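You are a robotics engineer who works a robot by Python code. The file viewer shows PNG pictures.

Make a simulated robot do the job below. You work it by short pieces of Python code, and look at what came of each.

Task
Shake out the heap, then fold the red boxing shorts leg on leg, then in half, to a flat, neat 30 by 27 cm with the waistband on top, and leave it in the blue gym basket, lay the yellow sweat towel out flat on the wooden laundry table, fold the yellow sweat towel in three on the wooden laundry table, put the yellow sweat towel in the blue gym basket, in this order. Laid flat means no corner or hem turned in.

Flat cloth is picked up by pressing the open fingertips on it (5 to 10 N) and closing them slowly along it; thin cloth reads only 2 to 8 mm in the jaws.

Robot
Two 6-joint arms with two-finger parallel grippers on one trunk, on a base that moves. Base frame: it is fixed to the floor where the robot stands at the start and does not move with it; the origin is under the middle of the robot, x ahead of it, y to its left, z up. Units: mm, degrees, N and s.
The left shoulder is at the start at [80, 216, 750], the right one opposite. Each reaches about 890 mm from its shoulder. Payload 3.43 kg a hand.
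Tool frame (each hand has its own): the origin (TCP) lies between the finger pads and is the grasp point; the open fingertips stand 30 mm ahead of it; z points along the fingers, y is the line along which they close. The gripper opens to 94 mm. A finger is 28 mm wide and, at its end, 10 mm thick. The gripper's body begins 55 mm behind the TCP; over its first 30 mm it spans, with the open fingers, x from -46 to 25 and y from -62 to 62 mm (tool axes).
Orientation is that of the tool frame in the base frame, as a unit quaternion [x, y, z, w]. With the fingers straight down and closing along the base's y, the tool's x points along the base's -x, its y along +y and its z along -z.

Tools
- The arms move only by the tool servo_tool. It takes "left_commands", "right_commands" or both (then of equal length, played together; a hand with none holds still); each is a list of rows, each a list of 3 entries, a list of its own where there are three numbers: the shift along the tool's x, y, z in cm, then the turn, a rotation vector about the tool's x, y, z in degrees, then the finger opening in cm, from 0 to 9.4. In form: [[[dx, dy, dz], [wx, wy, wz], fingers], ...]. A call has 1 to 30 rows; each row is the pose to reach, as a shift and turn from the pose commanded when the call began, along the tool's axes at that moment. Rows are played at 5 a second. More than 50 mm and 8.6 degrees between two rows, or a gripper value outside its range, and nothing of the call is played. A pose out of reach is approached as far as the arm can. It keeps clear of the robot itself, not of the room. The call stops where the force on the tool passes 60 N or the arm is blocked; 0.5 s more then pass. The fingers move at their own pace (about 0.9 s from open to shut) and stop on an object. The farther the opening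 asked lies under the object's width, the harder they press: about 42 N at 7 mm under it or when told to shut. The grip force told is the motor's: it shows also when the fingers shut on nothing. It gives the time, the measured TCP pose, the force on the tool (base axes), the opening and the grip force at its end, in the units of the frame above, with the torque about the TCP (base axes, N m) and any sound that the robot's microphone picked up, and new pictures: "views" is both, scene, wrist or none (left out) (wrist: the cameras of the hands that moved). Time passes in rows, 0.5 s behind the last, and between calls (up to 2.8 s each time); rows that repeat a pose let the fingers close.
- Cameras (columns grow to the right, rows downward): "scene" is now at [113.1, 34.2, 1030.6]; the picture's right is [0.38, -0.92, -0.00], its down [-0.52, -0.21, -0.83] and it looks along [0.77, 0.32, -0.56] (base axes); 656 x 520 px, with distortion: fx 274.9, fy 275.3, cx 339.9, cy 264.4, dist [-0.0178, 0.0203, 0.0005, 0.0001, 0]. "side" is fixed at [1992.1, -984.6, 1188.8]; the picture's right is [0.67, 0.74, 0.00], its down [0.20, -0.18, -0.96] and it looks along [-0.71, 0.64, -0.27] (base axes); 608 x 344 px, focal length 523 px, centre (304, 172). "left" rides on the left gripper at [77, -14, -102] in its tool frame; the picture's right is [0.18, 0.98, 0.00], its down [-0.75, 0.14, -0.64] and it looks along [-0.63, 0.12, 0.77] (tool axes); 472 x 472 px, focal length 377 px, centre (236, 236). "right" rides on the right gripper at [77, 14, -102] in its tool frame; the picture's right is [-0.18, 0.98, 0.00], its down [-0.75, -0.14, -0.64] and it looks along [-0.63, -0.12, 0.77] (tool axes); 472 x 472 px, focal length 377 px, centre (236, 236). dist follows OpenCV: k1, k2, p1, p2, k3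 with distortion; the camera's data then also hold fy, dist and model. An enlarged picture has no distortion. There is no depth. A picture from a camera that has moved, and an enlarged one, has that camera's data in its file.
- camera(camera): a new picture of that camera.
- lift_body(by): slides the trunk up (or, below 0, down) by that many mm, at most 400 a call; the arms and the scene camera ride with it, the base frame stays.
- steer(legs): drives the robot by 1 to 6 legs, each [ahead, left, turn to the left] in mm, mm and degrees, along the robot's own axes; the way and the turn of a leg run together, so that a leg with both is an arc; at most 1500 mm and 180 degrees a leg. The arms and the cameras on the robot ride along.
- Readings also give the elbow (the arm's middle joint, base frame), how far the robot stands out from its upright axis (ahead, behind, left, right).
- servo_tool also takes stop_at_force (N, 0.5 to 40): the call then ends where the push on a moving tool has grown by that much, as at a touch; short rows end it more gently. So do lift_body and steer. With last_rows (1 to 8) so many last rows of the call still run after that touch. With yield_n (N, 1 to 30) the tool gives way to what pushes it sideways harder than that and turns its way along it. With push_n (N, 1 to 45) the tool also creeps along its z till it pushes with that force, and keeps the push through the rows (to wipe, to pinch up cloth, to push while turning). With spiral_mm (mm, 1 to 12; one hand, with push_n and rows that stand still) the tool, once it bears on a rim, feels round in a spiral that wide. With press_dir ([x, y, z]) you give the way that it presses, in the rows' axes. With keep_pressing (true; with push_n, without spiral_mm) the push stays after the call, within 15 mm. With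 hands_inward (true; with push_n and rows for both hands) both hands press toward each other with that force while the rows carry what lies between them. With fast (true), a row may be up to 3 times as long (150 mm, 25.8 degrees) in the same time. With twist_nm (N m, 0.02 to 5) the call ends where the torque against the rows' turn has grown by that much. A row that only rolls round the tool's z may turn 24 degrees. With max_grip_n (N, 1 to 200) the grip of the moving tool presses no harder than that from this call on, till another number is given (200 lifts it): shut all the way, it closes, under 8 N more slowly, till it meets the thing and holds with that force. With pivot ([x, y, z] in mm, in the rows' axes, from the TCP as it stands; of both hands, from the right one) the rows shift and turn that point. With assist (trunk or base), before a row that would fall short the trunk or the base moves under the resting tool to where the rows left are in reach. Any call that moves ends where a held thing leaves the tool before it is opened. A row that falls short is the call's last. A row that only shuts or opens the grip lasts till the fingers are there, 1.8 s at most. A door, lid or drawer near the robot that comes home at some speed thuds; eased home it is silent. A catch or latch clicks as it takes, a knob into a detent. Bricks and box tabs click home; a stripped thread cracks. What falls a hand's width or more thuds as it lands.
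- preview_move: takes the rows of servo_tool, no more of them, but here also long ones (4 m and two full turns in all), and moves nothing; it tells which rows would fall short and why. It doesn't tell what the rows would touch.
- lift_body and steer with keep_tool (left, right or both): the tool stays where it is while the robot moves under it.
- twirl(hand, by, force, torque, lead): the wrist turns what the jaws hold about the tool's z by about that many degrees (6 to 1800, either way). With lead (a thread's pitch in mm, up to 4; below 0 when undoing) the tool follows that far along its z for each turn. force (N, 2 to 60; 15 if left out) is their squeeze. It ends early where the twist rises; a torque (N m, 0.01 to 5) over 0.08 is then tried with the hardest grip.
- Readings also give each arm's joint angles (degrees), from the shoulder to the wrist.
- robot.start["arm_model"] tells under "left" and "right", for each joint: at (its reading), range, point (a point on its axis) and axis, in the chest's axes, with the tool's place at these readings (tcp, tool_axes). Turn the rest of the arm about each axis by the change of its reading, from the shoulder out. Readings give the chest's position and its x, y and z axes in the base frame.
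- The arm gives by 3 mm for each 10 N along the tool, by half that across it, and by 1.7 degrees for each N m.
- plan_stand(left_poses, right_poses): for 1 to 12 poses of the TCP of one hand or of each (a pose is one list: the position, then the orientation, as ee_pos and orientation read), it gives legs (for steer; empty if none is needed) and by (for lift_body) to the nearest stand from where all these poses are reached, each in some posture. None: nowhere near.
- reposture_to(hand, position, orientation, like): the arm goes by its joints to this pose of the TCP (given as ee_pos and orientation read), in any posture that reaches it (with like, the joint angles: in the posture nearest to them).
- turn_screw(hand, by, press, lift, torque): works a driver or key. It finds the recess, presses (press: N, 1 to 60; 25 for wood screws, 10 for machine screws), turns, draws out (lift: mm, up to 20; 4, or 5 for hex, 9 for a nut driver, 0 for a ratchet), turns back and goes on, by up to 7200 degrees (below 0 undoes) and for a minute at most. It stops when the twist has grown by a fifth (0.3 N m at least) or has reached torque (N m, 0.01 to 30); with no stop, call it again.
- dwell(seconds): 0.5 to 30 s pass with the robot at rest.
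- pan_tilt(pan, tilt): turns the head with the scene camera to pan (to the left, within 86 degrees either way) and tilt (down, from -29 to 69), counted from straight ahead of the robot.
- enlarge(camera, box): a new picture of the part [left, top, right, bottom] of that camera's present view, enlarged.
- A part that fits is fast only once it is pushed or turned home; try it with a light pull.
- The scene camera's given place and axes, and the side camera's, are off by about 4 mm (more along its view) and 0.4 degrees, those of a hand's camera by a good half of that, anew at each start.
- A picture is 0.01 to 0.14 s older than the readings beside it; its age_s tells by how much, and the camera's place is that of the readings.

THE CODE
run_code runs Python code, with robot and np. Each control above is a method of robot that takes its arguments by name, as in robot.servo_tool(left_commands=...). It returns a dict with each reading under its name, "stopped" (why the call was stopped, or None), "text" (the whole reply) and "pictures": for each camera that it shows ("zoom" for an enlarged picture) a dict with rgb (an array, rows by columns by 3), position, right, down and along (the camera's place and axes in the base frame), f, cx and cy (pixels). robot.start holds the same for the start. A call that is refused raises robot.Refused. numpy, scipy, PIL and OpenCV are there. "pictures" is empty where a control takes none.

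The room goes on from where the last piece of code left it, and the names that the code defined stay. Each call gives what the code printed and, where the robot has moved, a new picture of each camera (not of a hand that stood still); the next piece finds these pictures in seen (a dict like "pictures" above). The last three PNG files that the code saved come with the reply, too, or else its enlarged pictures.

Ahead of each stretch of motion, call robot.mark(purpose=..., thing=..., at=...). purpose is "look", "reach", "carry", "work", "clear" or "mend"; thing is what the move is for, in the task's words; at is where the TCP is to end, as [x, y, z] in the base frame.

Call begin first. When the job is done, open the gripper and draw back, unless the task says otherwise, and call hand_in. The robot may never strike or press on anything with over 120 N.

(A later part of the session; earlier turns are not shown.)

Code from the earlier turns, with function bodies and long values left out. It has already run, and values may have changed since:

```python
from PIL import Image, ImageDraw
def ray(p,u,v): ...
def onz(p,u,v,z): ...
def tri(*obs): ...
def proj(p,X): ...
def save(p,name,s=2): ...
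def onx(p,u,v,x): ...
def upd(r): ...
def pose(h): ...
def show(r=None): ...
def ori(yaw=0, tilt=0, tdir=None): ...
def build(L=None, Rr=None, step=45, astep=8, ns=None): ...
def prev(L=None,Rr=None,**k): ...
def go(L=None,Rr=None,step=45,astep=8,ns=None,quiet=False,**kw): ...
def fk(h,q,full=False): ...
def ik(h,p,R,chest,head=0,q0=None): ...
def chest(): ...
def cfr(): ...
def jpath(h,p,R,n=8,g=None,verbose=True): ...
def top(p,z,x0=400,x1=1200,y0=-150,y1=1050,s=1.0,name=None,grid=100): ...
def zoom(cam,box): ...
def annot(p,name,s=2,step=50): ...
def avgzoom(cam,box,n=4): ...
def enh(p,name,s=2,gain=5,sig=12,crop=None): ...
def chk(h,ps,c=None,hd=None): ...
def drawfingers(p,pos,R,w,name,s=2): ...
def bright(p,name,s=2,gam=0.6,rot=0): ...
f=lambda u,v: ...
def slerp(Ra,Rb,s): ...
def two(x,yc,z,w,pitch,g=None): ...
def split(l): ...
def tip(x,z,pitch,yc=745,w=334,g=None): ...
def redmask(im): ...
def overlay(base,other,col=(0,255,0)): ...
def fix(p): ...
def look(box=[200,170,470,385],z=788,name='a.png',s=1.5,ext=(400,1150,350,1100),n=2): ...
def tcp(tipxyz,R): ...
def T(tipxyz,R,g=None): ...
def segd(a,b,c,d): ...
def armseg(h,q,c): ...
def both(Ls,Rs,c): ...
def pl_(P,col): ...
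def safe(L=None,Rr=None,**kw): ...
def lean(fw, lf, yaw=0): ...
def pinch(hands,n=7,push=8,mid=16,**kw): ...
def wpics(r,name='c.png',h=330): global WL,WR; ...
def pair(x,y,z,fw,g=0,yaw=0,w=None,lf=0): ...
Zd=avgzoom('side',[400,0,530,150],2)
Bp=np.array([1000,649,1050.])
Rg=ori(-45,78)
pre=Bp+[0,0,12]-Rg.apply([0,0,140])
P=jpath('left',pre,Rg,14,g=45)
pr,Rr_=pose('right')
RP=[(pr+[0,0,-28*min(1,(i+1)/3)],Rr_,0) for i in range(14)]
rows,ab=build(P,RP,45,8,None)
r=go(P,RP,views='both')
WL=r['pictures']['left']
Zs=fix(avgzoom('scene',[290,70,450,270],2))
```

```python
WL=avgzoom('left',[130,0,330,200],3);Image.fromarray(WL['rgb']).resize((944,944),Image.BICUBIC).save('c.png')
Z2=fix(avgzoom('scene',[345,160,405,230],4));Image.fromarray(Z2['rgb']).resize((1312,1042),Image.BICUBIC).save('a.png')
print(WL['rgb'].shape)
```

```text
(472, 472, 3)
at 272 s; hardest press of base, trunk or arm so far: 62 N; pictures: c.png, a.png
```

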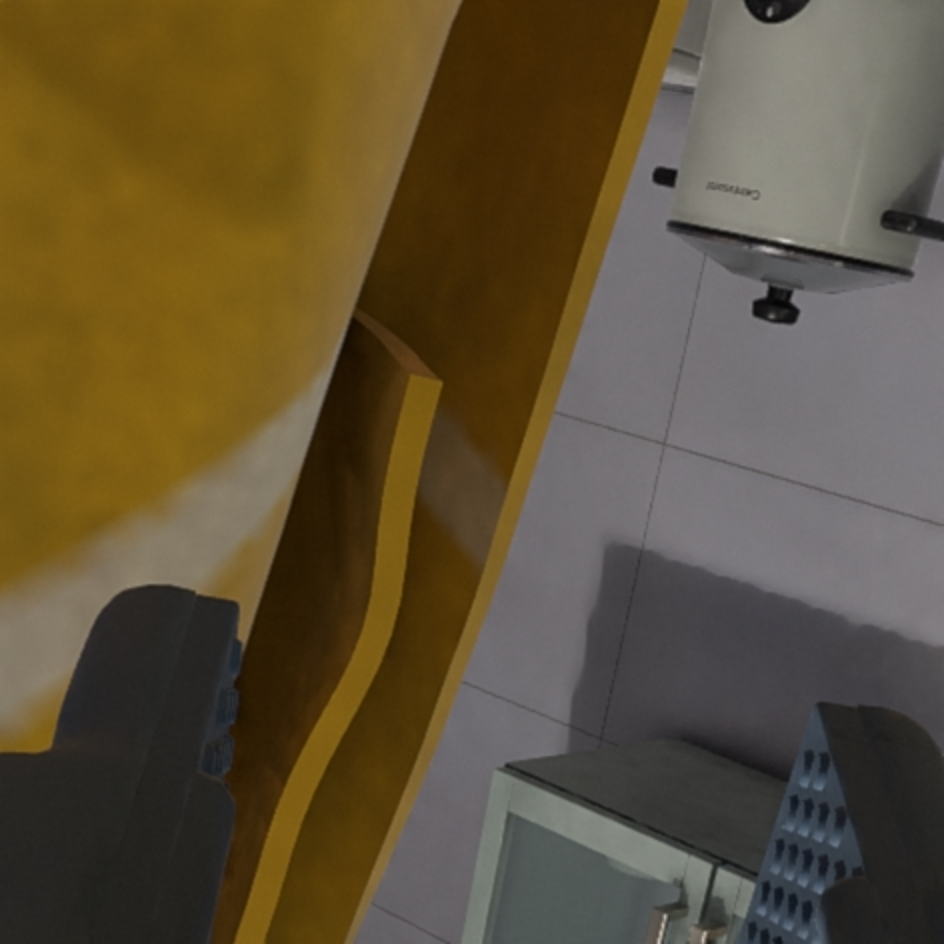

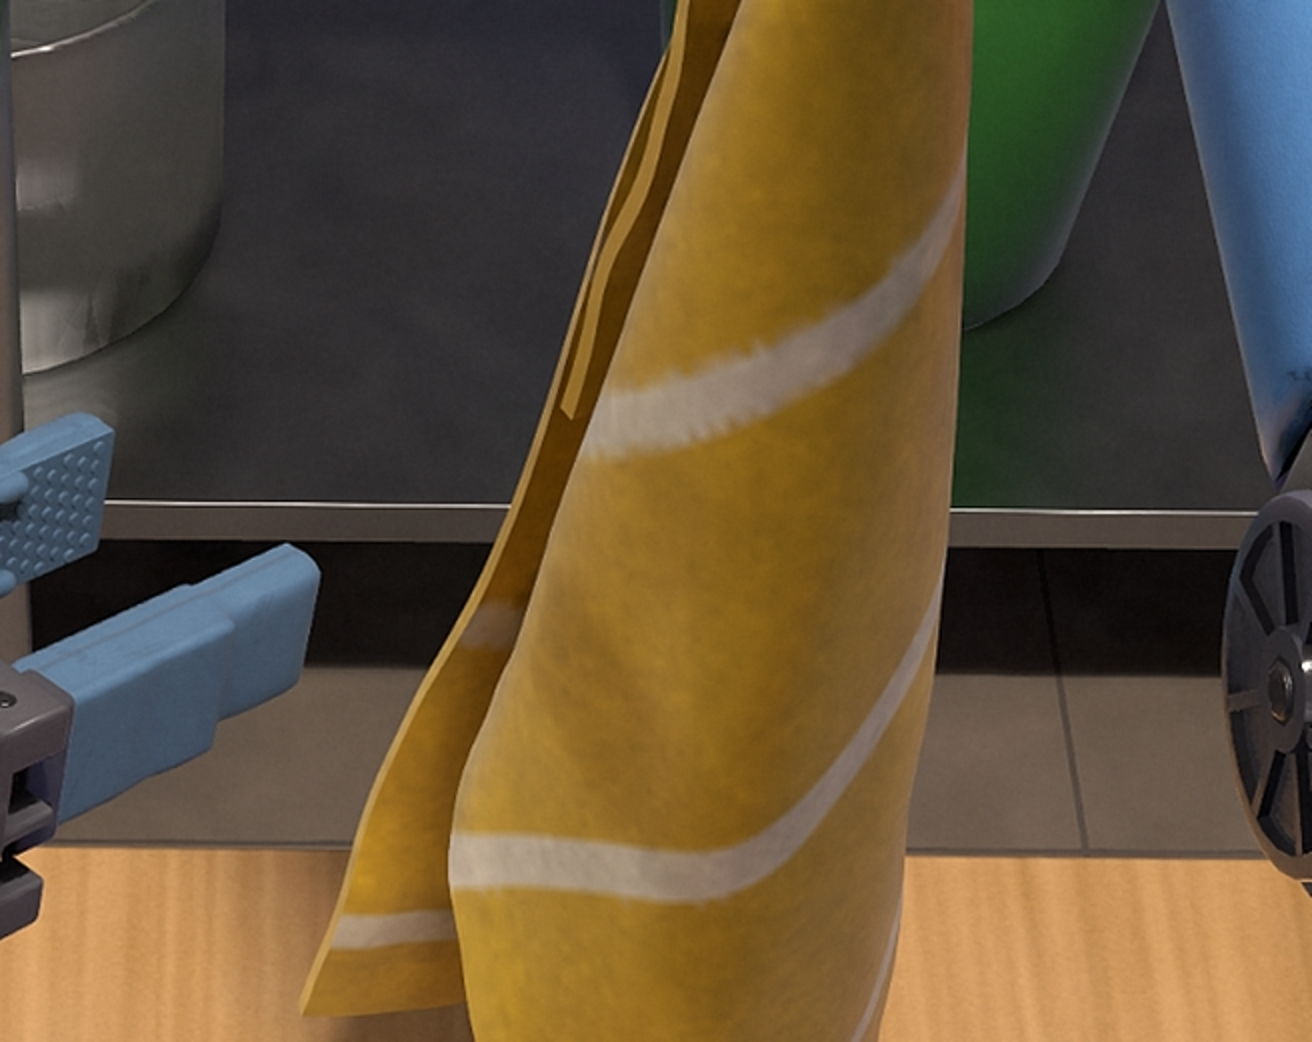

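```python
B,e=tri((WL,426/2,378/2),(Z2,567/2,414/2));print('B',B.round(1),e)
def curvetri(pa,A,pb,Bc,n=60):
    def dens(c):
        c=np.array(c,float)/2;t=np.linspace(0,len(c)-1,n*4);return np.stack([np.interp(t,range(len(c)),c[:,k]) for k in(0,1)],1)
    Bd=dens(Bc);out=[]
    for a in np.array(A,float)/2:
        best=min((tri((pa,*a),(pb,*b)) for b in Bd),key=lambda t:t[1][0]);out.append(best)
    return out
finL=[(426,378),(400,480),(390,580),(372,660),(300,790),(255,930)]
finS=[(567,414),(585,330),(605,265),(640,200),(665,100),(682,10)]
for X,e in curvetri(WL,finL,Z2,finS):print('fin',X.round(),e)
longL=[(668,20),(600,240),(535,440),(480,620),(420,770),(355,930)]
longS=[(305,1005),(345,860),(385,760),(465,630),(520,500),(560,390),(590,270),(630,150),(668,50)]
for X,e in curvetri(WL,longL,Z2,longS):print('long',X.round(),e)
pl,Rl=pose('left')
print('cam',WL['position'],'B in tool',Rl.inv().apply(B-pl).round())
for uv in [(355,315),(330,390),(280,540),(420,100)]:
    o,d=ray(WL,uv[0]/2,uv[1]/2);X=o+d*np.linalg.norm(B-o);print('lobe',X.round(),Rl.inv().apply(X-B).round())
```

```text
B [ 990.   644.9 1061.8] [0.2, 0.2]
fin [ 991.  645. 1062.] [0.0, 0.0]
fin [ 989.  644. 1075.] [0.1, 0.1]
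fin [ 993.  641. 1089.] [0.0, 0.0]
fin [ 997.  637. 1102.] [0.0, 0.0]
fin [ 988.  634. 1122.] [0.0, 0.0]
fin [ 985.  632. 1144.] [0.0, 0.0]
long [1020.  649. 1016.] [0.0, 0.0]
long [1023.  642. 1043.] [0.1, 0.1]
long [1020.  640. 1070.] [0.0, 0.0]
long [1021.  635. 1097.] [0.0, 0.0]
long [1018.  630. 1123.] [0.0, 0.0]
long [1001.  633. 1144.] [3.3, 3.3]
cam [ 810.8  817.3 1038.4] B in tool [  1. -11. 137.]
lobe [ 983.  638. 1056.] [  5. -10.   2.]
lobe [ 981.  637. 1066.] [ -4. -12.  -1.]
lobe [ 976.  636. 1085.] [-22. -16.  -8.]
lobe [ 987.  640. 1031.] [30. -6.  7.]
at 272 s; hardest press of base, trunk or arm so far: 62 N; pictures: none, as the robot has not moved
```

```python
Rg=ori(-57,80)
G=np.array([990.5,644,1075.5])+Rg.apply([0,1.5,-4])
near=G-Rg.apply([0,0,48])
chk('left',[(near,Rg),(G,Rg)])
robot.mark(purpose='reach',thing='second corner of the yellow sweat towel',at=[int(v) for v in G])
r=safe([(near,Rg,17)],None,step=22,views='wrist')
WL=r['pictures']['left']
im=Image.fromarray(WL['rgb']).resize((1416,1416),Image.BICUBIC);d=ImageDraw.Draw(im)
for sg in(1,-1):
    c=[G+Rg.apply([x,sg*y,z]) for x,y,z in((-12,8.5,4),(12,8.5,4),(12,18.5,4),(-12,18.5,4),(-12,8.5,4))]
    d.line([tuple(u) for u in (proj(WL,c)+.5)*3],fill='lime',width=1)
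u=(proj(WL,[B])[0]+.5)*3;d.ellipse([u[0]-4,u[1]-4,u[0]+4,u[1]+4],outline='red')
im.crop((250,0,1200,950)).save('c.png')
```

```text
left [ 963.9  687.8 1084.5] q [ -8.4  39.6   0.   56.   72.2 -50.7 -74.2] err 0.0
left [ 989.6  648.1 1076.2] q [-11.7  48.9   0.   37.   80.  -45.1 -85.9] err 0.0
t 273.8 stopped None base [199.5, 728.2, -0.2] chest [201.2, 727.7, 1381.6]
  left [964.1, 687.2, 1083.9] z [0.53, -0.83, -0.17] y [0.84, 0.54, 0.0] F [1.1, 1.1, 0.3] grip 17.2 0.0 q [-8.4, 39.7, 0.0, 55.7, 72.6, -50.9, -74.9]
  right [971.4, 600.0, 1319.9] z [0.38, -0.0, -0.92] y [-0.19, -0.98, -0.08] F [0.6, 1.1, 0.0] grip 4.0 41.8 q [-8.4, 75.0, 0.0, 57.4, -3.5, -110.2, -161.7]
at 274 s; hardest press of base, trunk or arm so far: 62 N; pictures: scene, left, side, c.png
```

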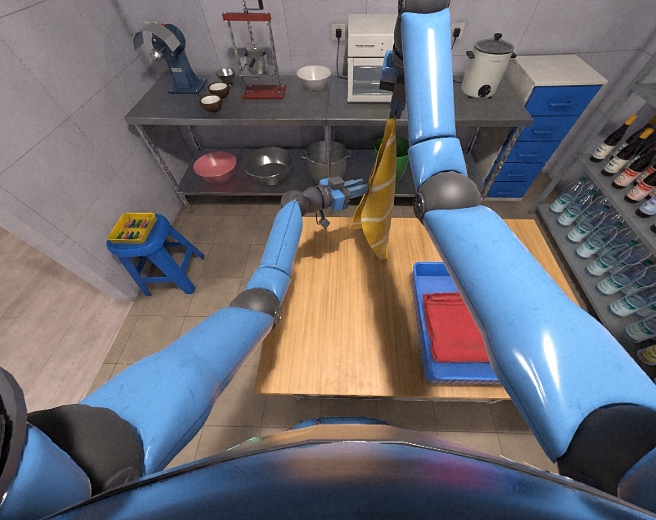

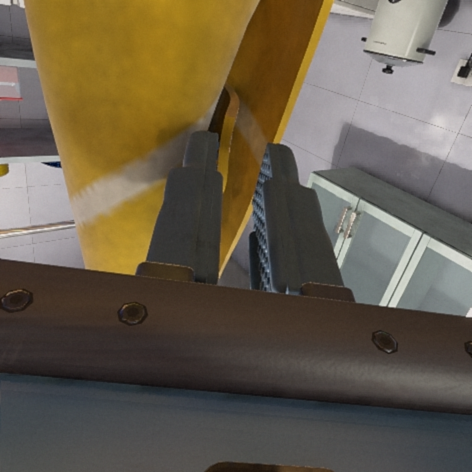

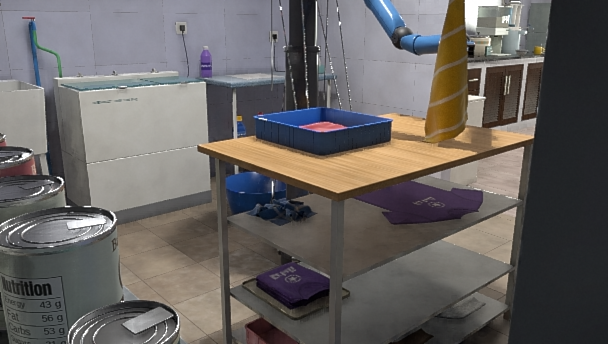

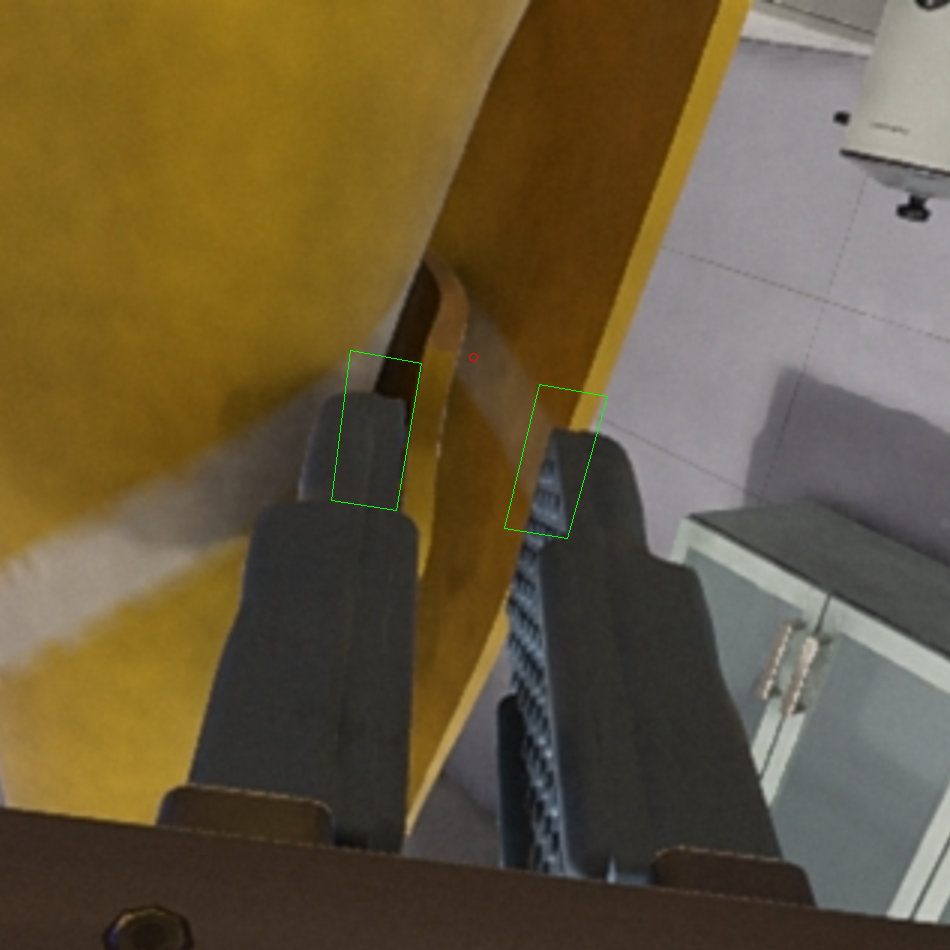

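```python
W2=avgzoom('left',[150,30,310,190],3);Image.fromarray(bright(W2['rgb']) if False else W2['rgb']).resize((944,944),Image.BICUBIC).save('c.png')
Z3=fix(avgzoom('scene',[345,160,405,230],4));Image.fromarray(Z3['rgb']).resize((1312,1042),Image.BICUBIC).save('a.png')
print(tri((WL,(443+250)/3-.5,350/3-.5),(Z2,567/2,414/2)))
```

```text
(array([ 986.9,  644.1, 1062.4]), [1.7, 1.7])
at 277 s; hardest press of base, trunk or arm so far: 62 N; pictures: c.png, a.png
```

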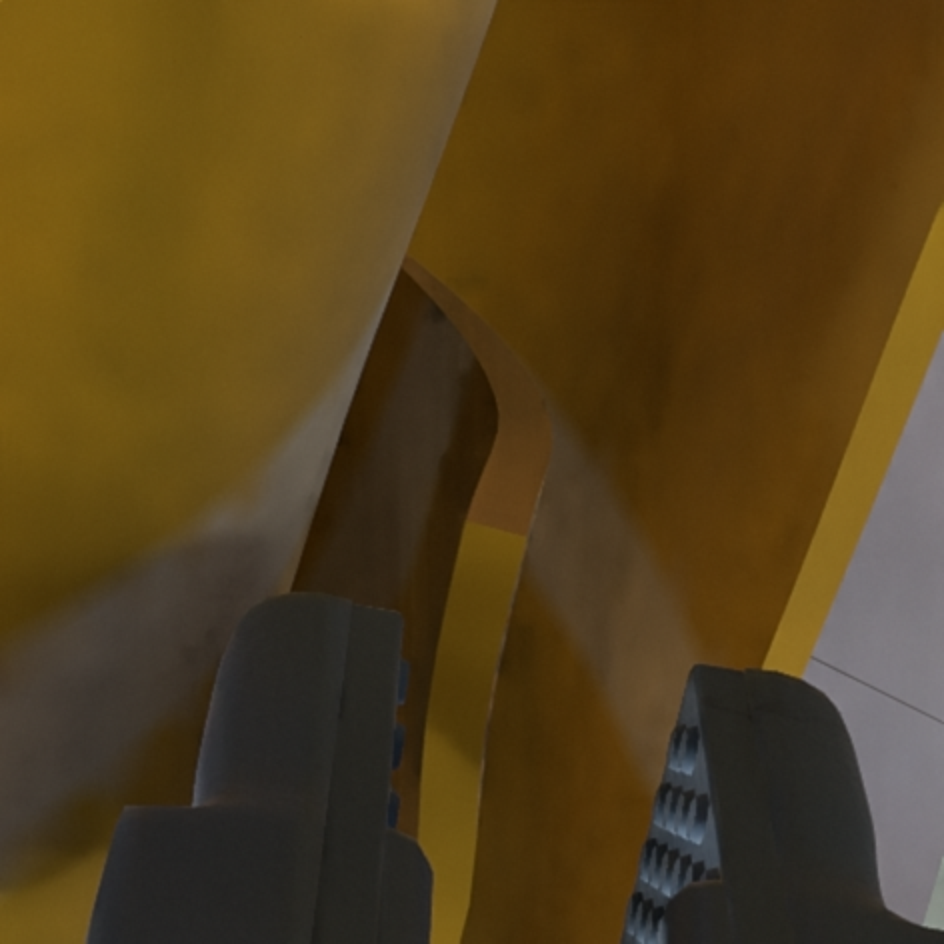

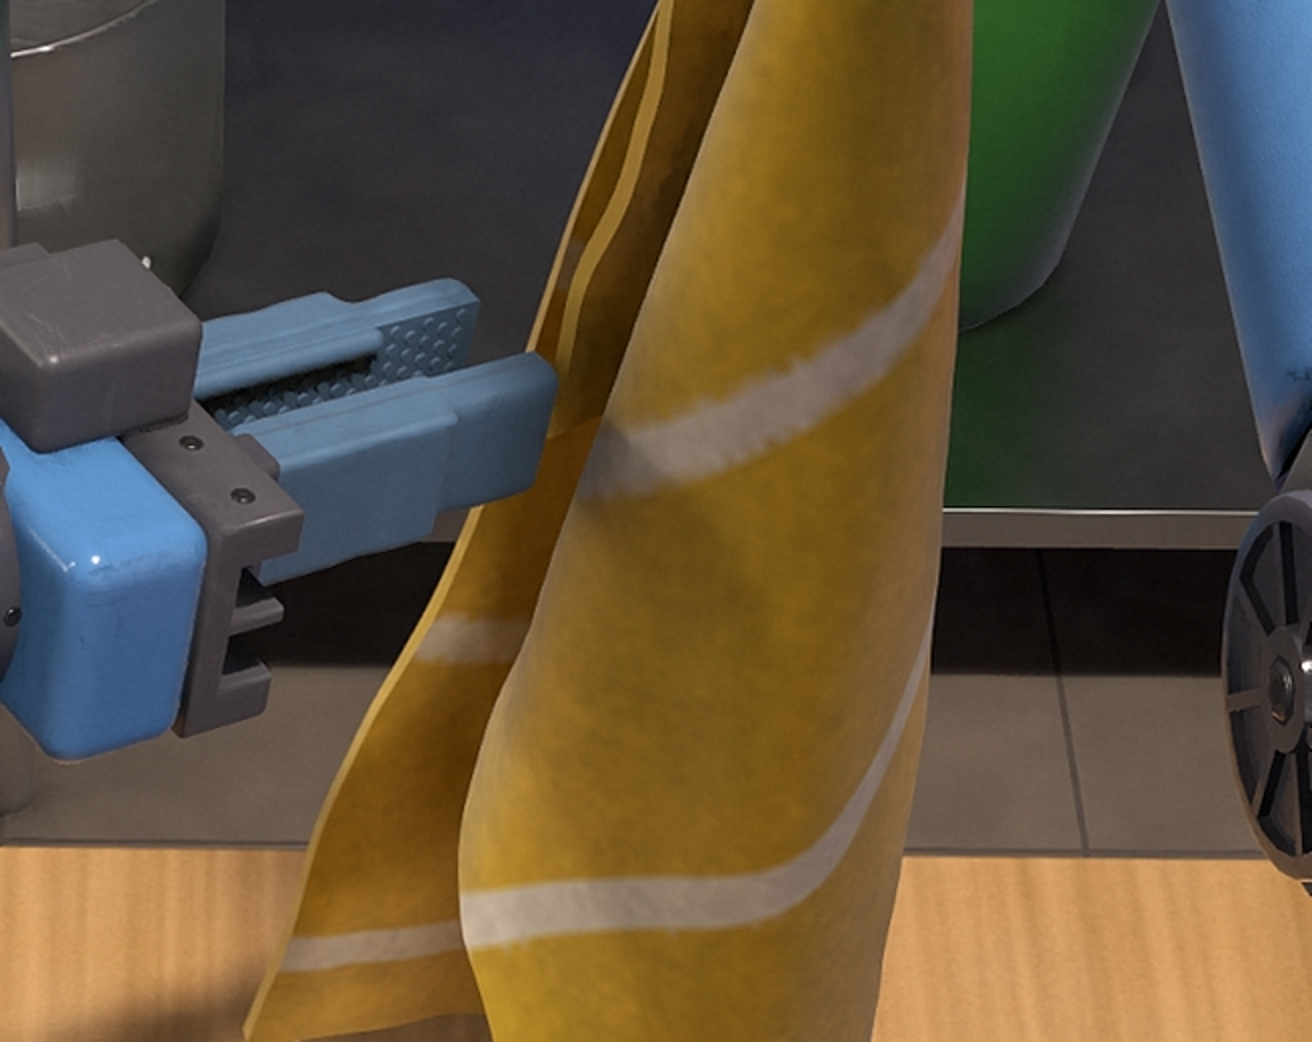

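```python
pl,Rl=pose('left')
B,e=tri((W2,497/2,528/2),(Z3,548/2,437/2));print(B.round(1),e,Rl.inv().apply(B-pl).round(1))
W3=avgzoom('left',[150,30,310,190],3);Image.fromarray(W3['rgb']).resize((944,944),Image.BICUBIC).save('c.png')
Z4=fix(avgzoom('scene',[345,160,405,230],4));Image.fromarray(Z4['rgb']).resize((1312,1042),Image.BICUBIC).save('a.png')
```

```text
[ 983.   649.2 1061.6] [0.1, 0.1] [14.7 -4.7 45.3]
at 279 s; hardest press of base, trunk or arm so far: 62 N; pictures: c.png, a.png
```

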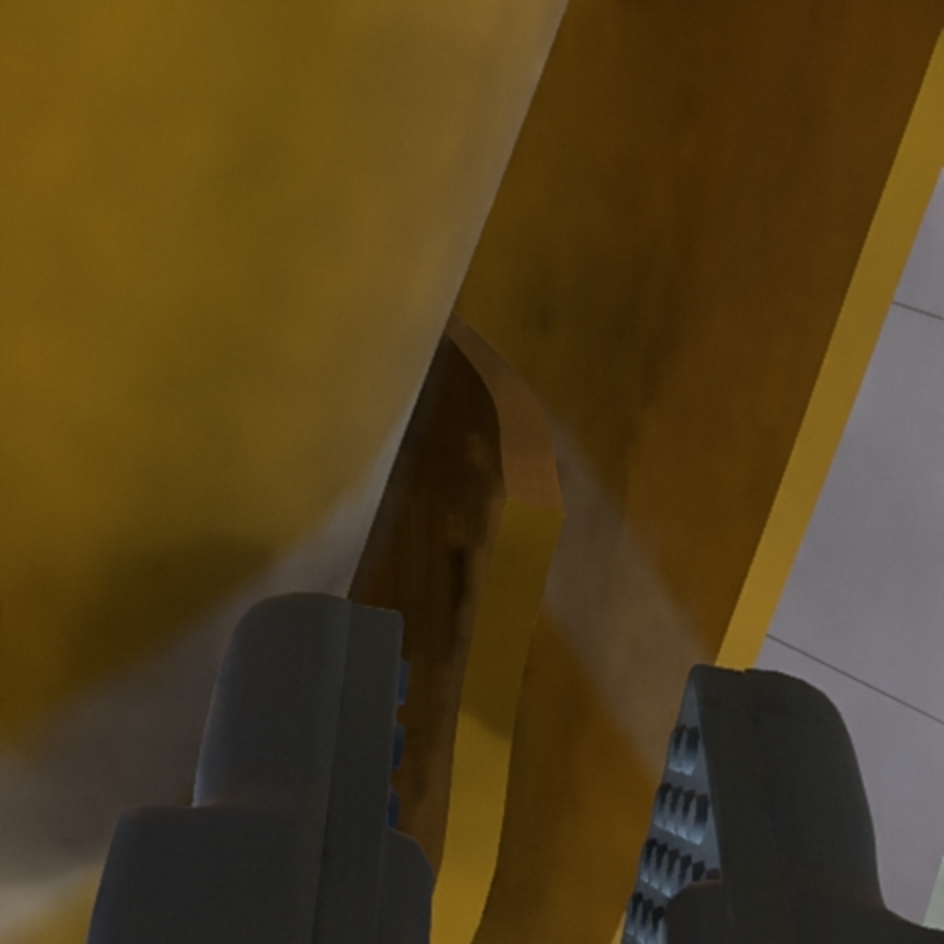

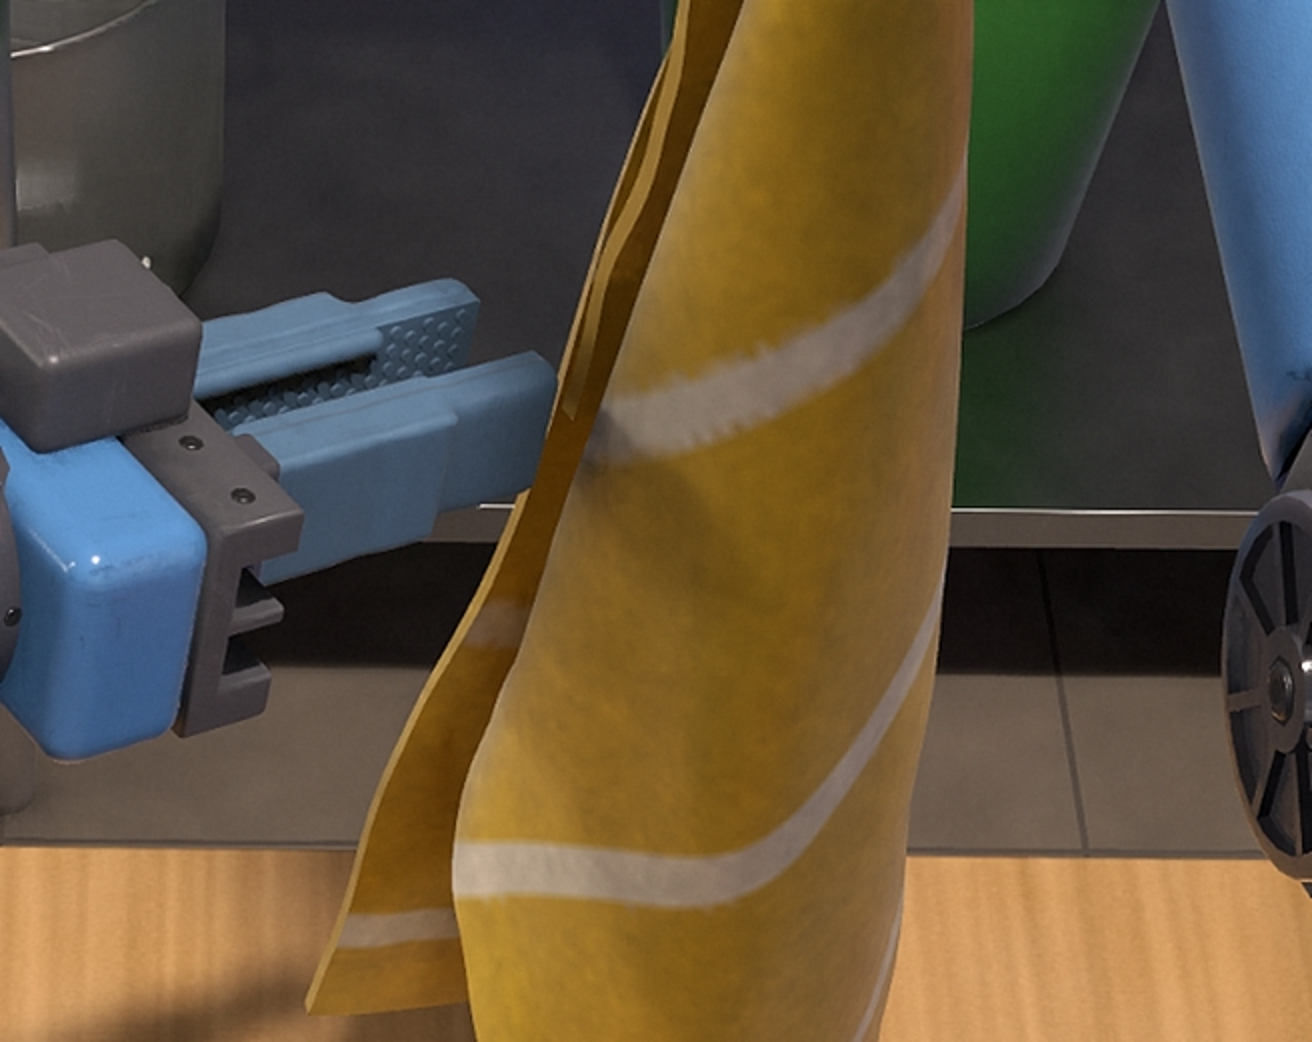

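```python
G=pl+Rl.apply([0,-2.5,47])
robot.mark(purpose='reach',thing='second corner of the yellow sweat towel',at=[int(v) for v in G])
r=go([(pl+Rl.apply([0,-2.5,14]),Rl,17),(G,Rl,17),(G,Rl,17),(G,Rl,0),(G,Rl,0)],None,ns=[1,3,1,1,1],views='wrist')
W3=avgzoom('left',[110,20,370,280],2);Image.fromarray(W3['rgb']).resize((944,944),Image.BICUBIC).save('c.png')
Z4=fix(avgzoom('scene',[345,160,405,230],2));Image.fromarray(Z4['rgb']).resize((1312,1042),Image.BICUBIC).save('a.png')
```

```text
t 280.8 stopped None base [199.5, 728.2, -0.2] chest [200.9, 727.9, 1381.6]
  left [986.7, 647.3, 1076.1] z [0.53, -0.83, -0.17] y [0.84, 0.54, 0.0] F [1.5, 0.3, 0.2] grip 2.4 41.7 q [-11.8, 48.1, 0.0, 38.6, 79.3, -45.5, -85.1]
  right [971.1, 600.2, 1320.0] z [0.38, -0.0, -0.92] y [-0.19, -0.98, -0.08] F [1.7, 0.3, -2.0] grip 4.0 41.8 q [-8.4, 75.0, 0.0, 57.4, -3.5, -110.2, -161.7]
at 281 s; hardest press of base, trunk or arm so far: 62 N; pictures: scene, left, side, c.png, a.png
```

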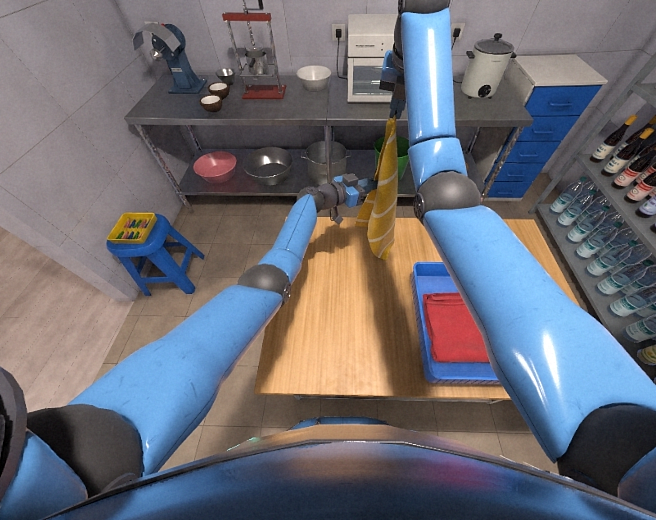

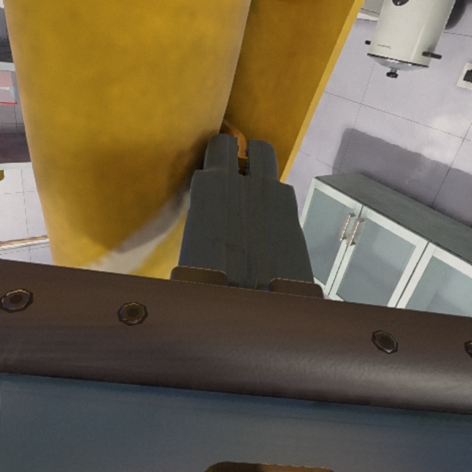

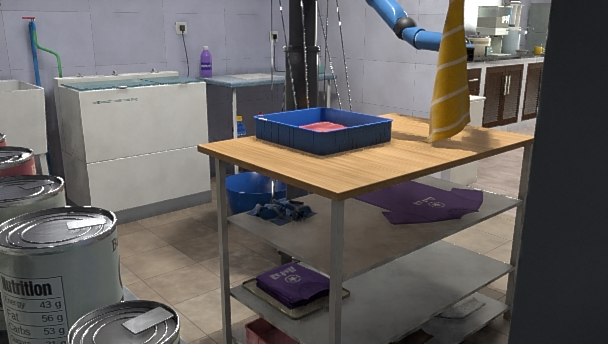

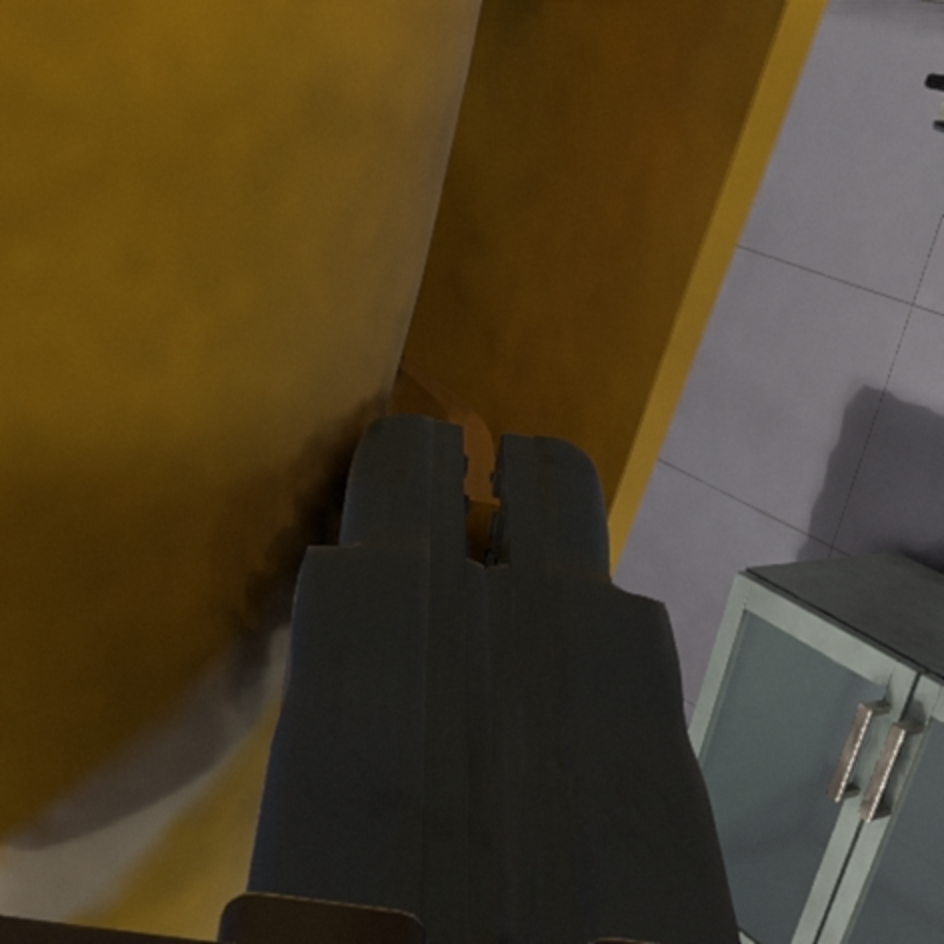

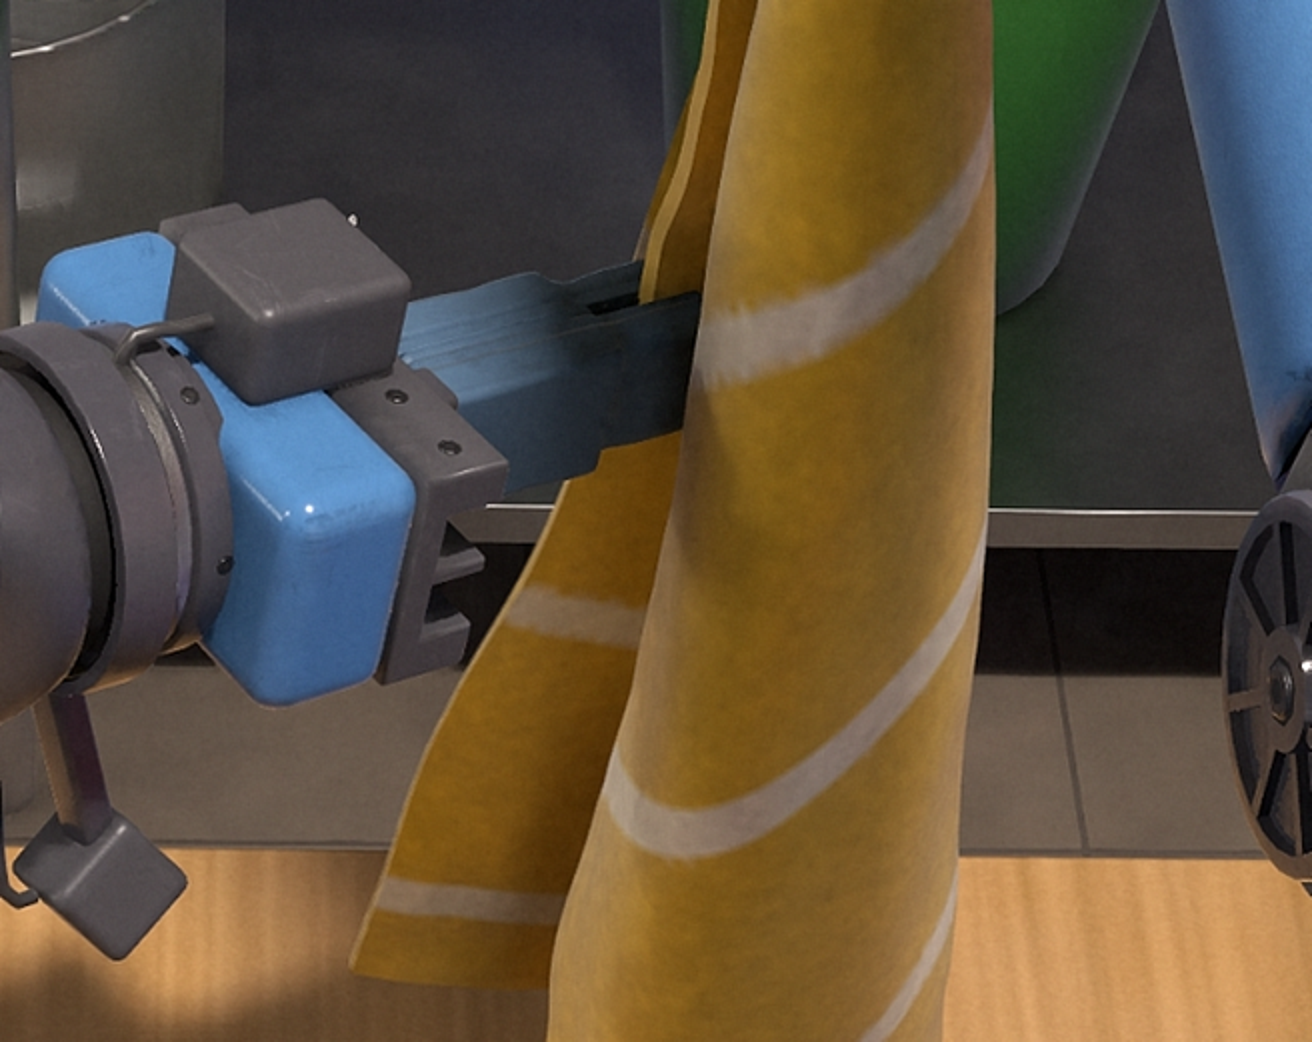

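```python
pl,Rl=pose('left');pr,Rr_=pose('right')
tl=pl+Rl.apply([0,0,25]);tr=pr+Rr_.apply([0,0,25]);print(tl.round(),tr.round(),np.linalg.norm(tl-tr))
def spread(xe,ze,pitch,w=222,yc=735,n=12):
    Ls=[];Rs=[];d0=tl-tr;r0=np.linalg.norm(d0)
    tre=np.array([xe,yc-w/2,ze]);a0=np.arctan2(d0[1],-d0[2])
    for i in range(1,n+1):
        s=i/n;t2=tr+(tre-tr)*s;a=a0+(np.pi/2-a0)*s
        dip=1-0.06*np.sin(np.pi*s)
        rr=(r0+(w-r0)*s)*dip;dx=d0[0]*(1-s)
        t1=t2+np.array([dx,np.sin(a)*rr,-np.cos(a)*rr])
        R1=slerp(Rl,ori(-90,pitch,0),s);R2=slerp(Rr_,ori(90,pitch,0),min(1,s*1.15))
        Ls.append((t1-R1.apply([0,0,25]),R1,0));Rs.append((t2-R2.apply([0,0,25]),R2,0))
    return Ls,Rs
Ls,Rs=spread(1035,1305,30)
both(Ls,Rs,chest()[0])
prev(Ls,Rs)
```

```text
[1000.  627. 1072.] [ 981.  600. 1297.] 227.442860542374
L [-10.  47.  46.  67. -50. -77.] 0 R [  -8.   75.   57.   -3. -109. -154.] 0 clear 189
L [ -8.  47.  51.  57. -56. -71.] 0 R [  -8.   75.   56.   -3. -108. -146.] 0 clear 181
L [ -6.  49.  55.  49. -62. -68.] 0 R [  -8.   76.   55.   -3. -107. -139.] 0 clear 173
L [ -5.  51.  58.  43. -68. -66.] 0 R [  -8.   76.   54.   -2. -105. -131.] 0 clear 166
L [ -5.  53.  59.  37. -74. -66.] 0 R [  -8.   76.   53.   -3. -104. -124.] 0 clear 158
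L [ -4.  56.  60.  31. -79. -67.] 0 R [  -9.   77.   53.   -3. -103. -116.] 0 clear 150
L [ -4.  59.  59.  25. -83. -69.] 0 R [  -9.   77.   52.   -3. -101. -108.] 0 clear 143
L [ -5.  63.  58.  20. -87. -71.] 0 R [  -9.   77.   51.   -3. -100. -101.] 0 clear 136
L [ -5.  67.  56.  14. -91. -73.] 0 R [ -9.  78.  49.  -4. -98. -93.] 0 clear 129
L [ -6.  71.  53.   8. -93. -77.] 0 R [-10.  78.  48.  -5. -97. -85.] 0 clear 123
L [ -7.  75.  49.   2. -94. -80.] 0 R [-10.  79.  46.  -5. -95. -82.] 0 clear 117
L [ -9.  80.  44.  -4. -95. -83.] 0 R [-10.  81.  43.  -5. -94. -82.] 0 clear 112
rows 12
every row is in reach
at 282 s; hardest press of base, trunk or arm so far: 62 N; pictures: scene, side
```

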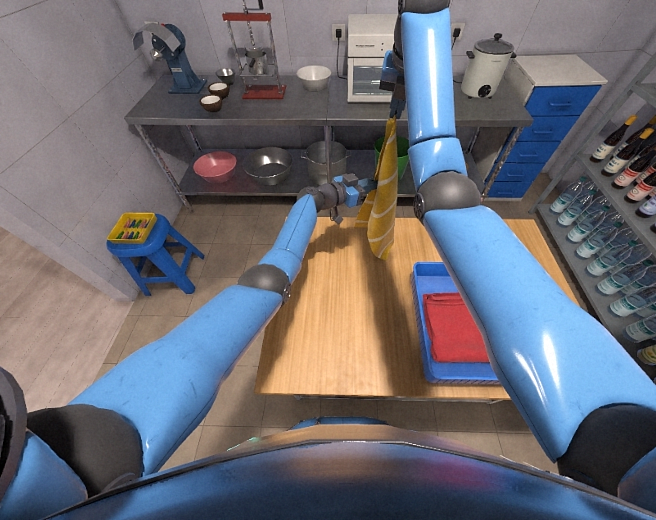

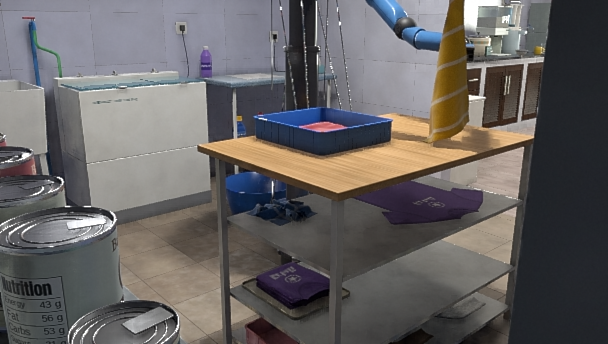

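```python
Ls,Rs=spread(1030,1315,30,w=230,n=14)
up=lambda l:[(p+[0,0,22*np.sin(np.pi*min(1,(i+1)/14))**0.7 if i<13 else 0],R,g) for i,(p,R,g) in enumerate(l)]
Ls,Rs=up(Ls),up(Rs)
robot.mark(purpose='work',thing='yellow sweat towel: spread it between the hands',at=[int(v) for v in Ls[-1][0]])
r=safe(Ls,Rs,views='both')
```

```text
t 285.5 stopped None base [199.5, 728.2, -0.2] chest [200.9, 727.3, 1381.6]
  left [1016.2, 850.0, 1336.6] z [0.5, 0.0, -0.87] y [0.87, 0.0, 0.5] F [0.2, -1.3, 0.0] grip 2.4 41.8 q [-8.2, 79.6, 0.0, 47.4, -4.5, -97.3, -83.1]
  right [1017.2, 619.0, 1336.1] z [0.5, -0.0, -0.87] y [-0.87, 0.0, -0.5] F [1.2, -0.5, -1.8] grip 4.4 41.6 q [-9.8, 80.9, 0.0, 44.4, -4.9, -95.9, -81.9]
at 285 s; hardest press of base, trunk or arm so far: 62 N; pictures: scene, right, left, side
```

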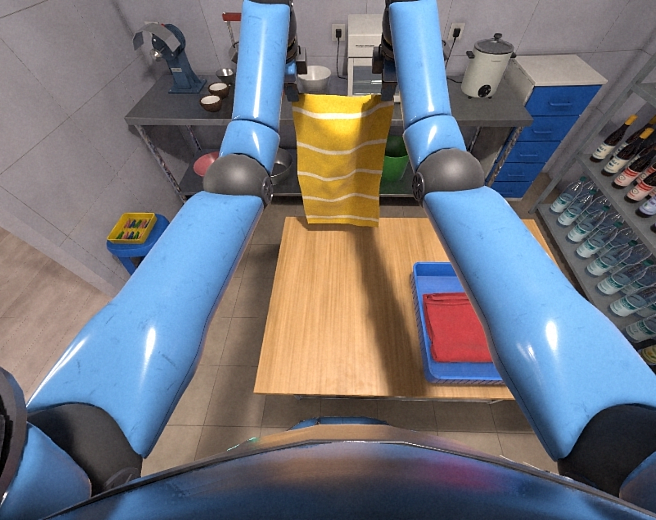

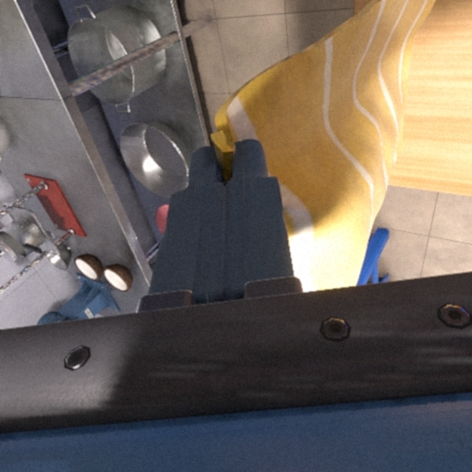

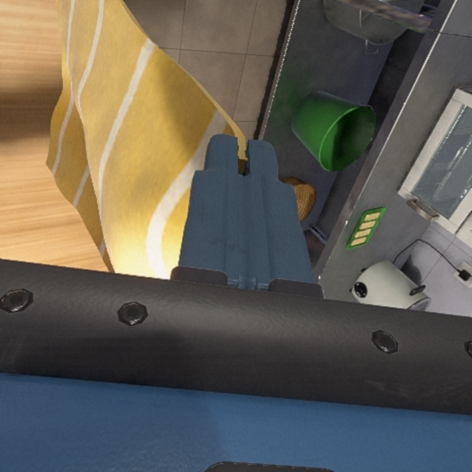

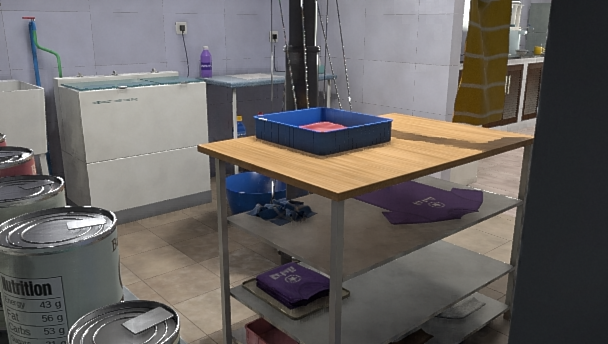

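```python
Zs=fix(avgzoom('scene',[260,75,430,245],3));Image.fromarray(Zs['rgb']).resize((1312,1042),Image.BICUBIC).save('a.png')
Zd=avgzoom('side',[420,0,550,150],2);Image.fromarray(Zd['rgb']).resize((1216,688),Image.BICUBIC).save('b.png')
A=avgzoom('right',[150,60,330,240],2);Image.fromarray(A['rgb']).resize((800,800),Image.BICUBIC).save('c.png')
```

```text
at 289 s; hardest press of base, trunk or arm so far: 62 N; pictures: a.png, b.png, c.png
```

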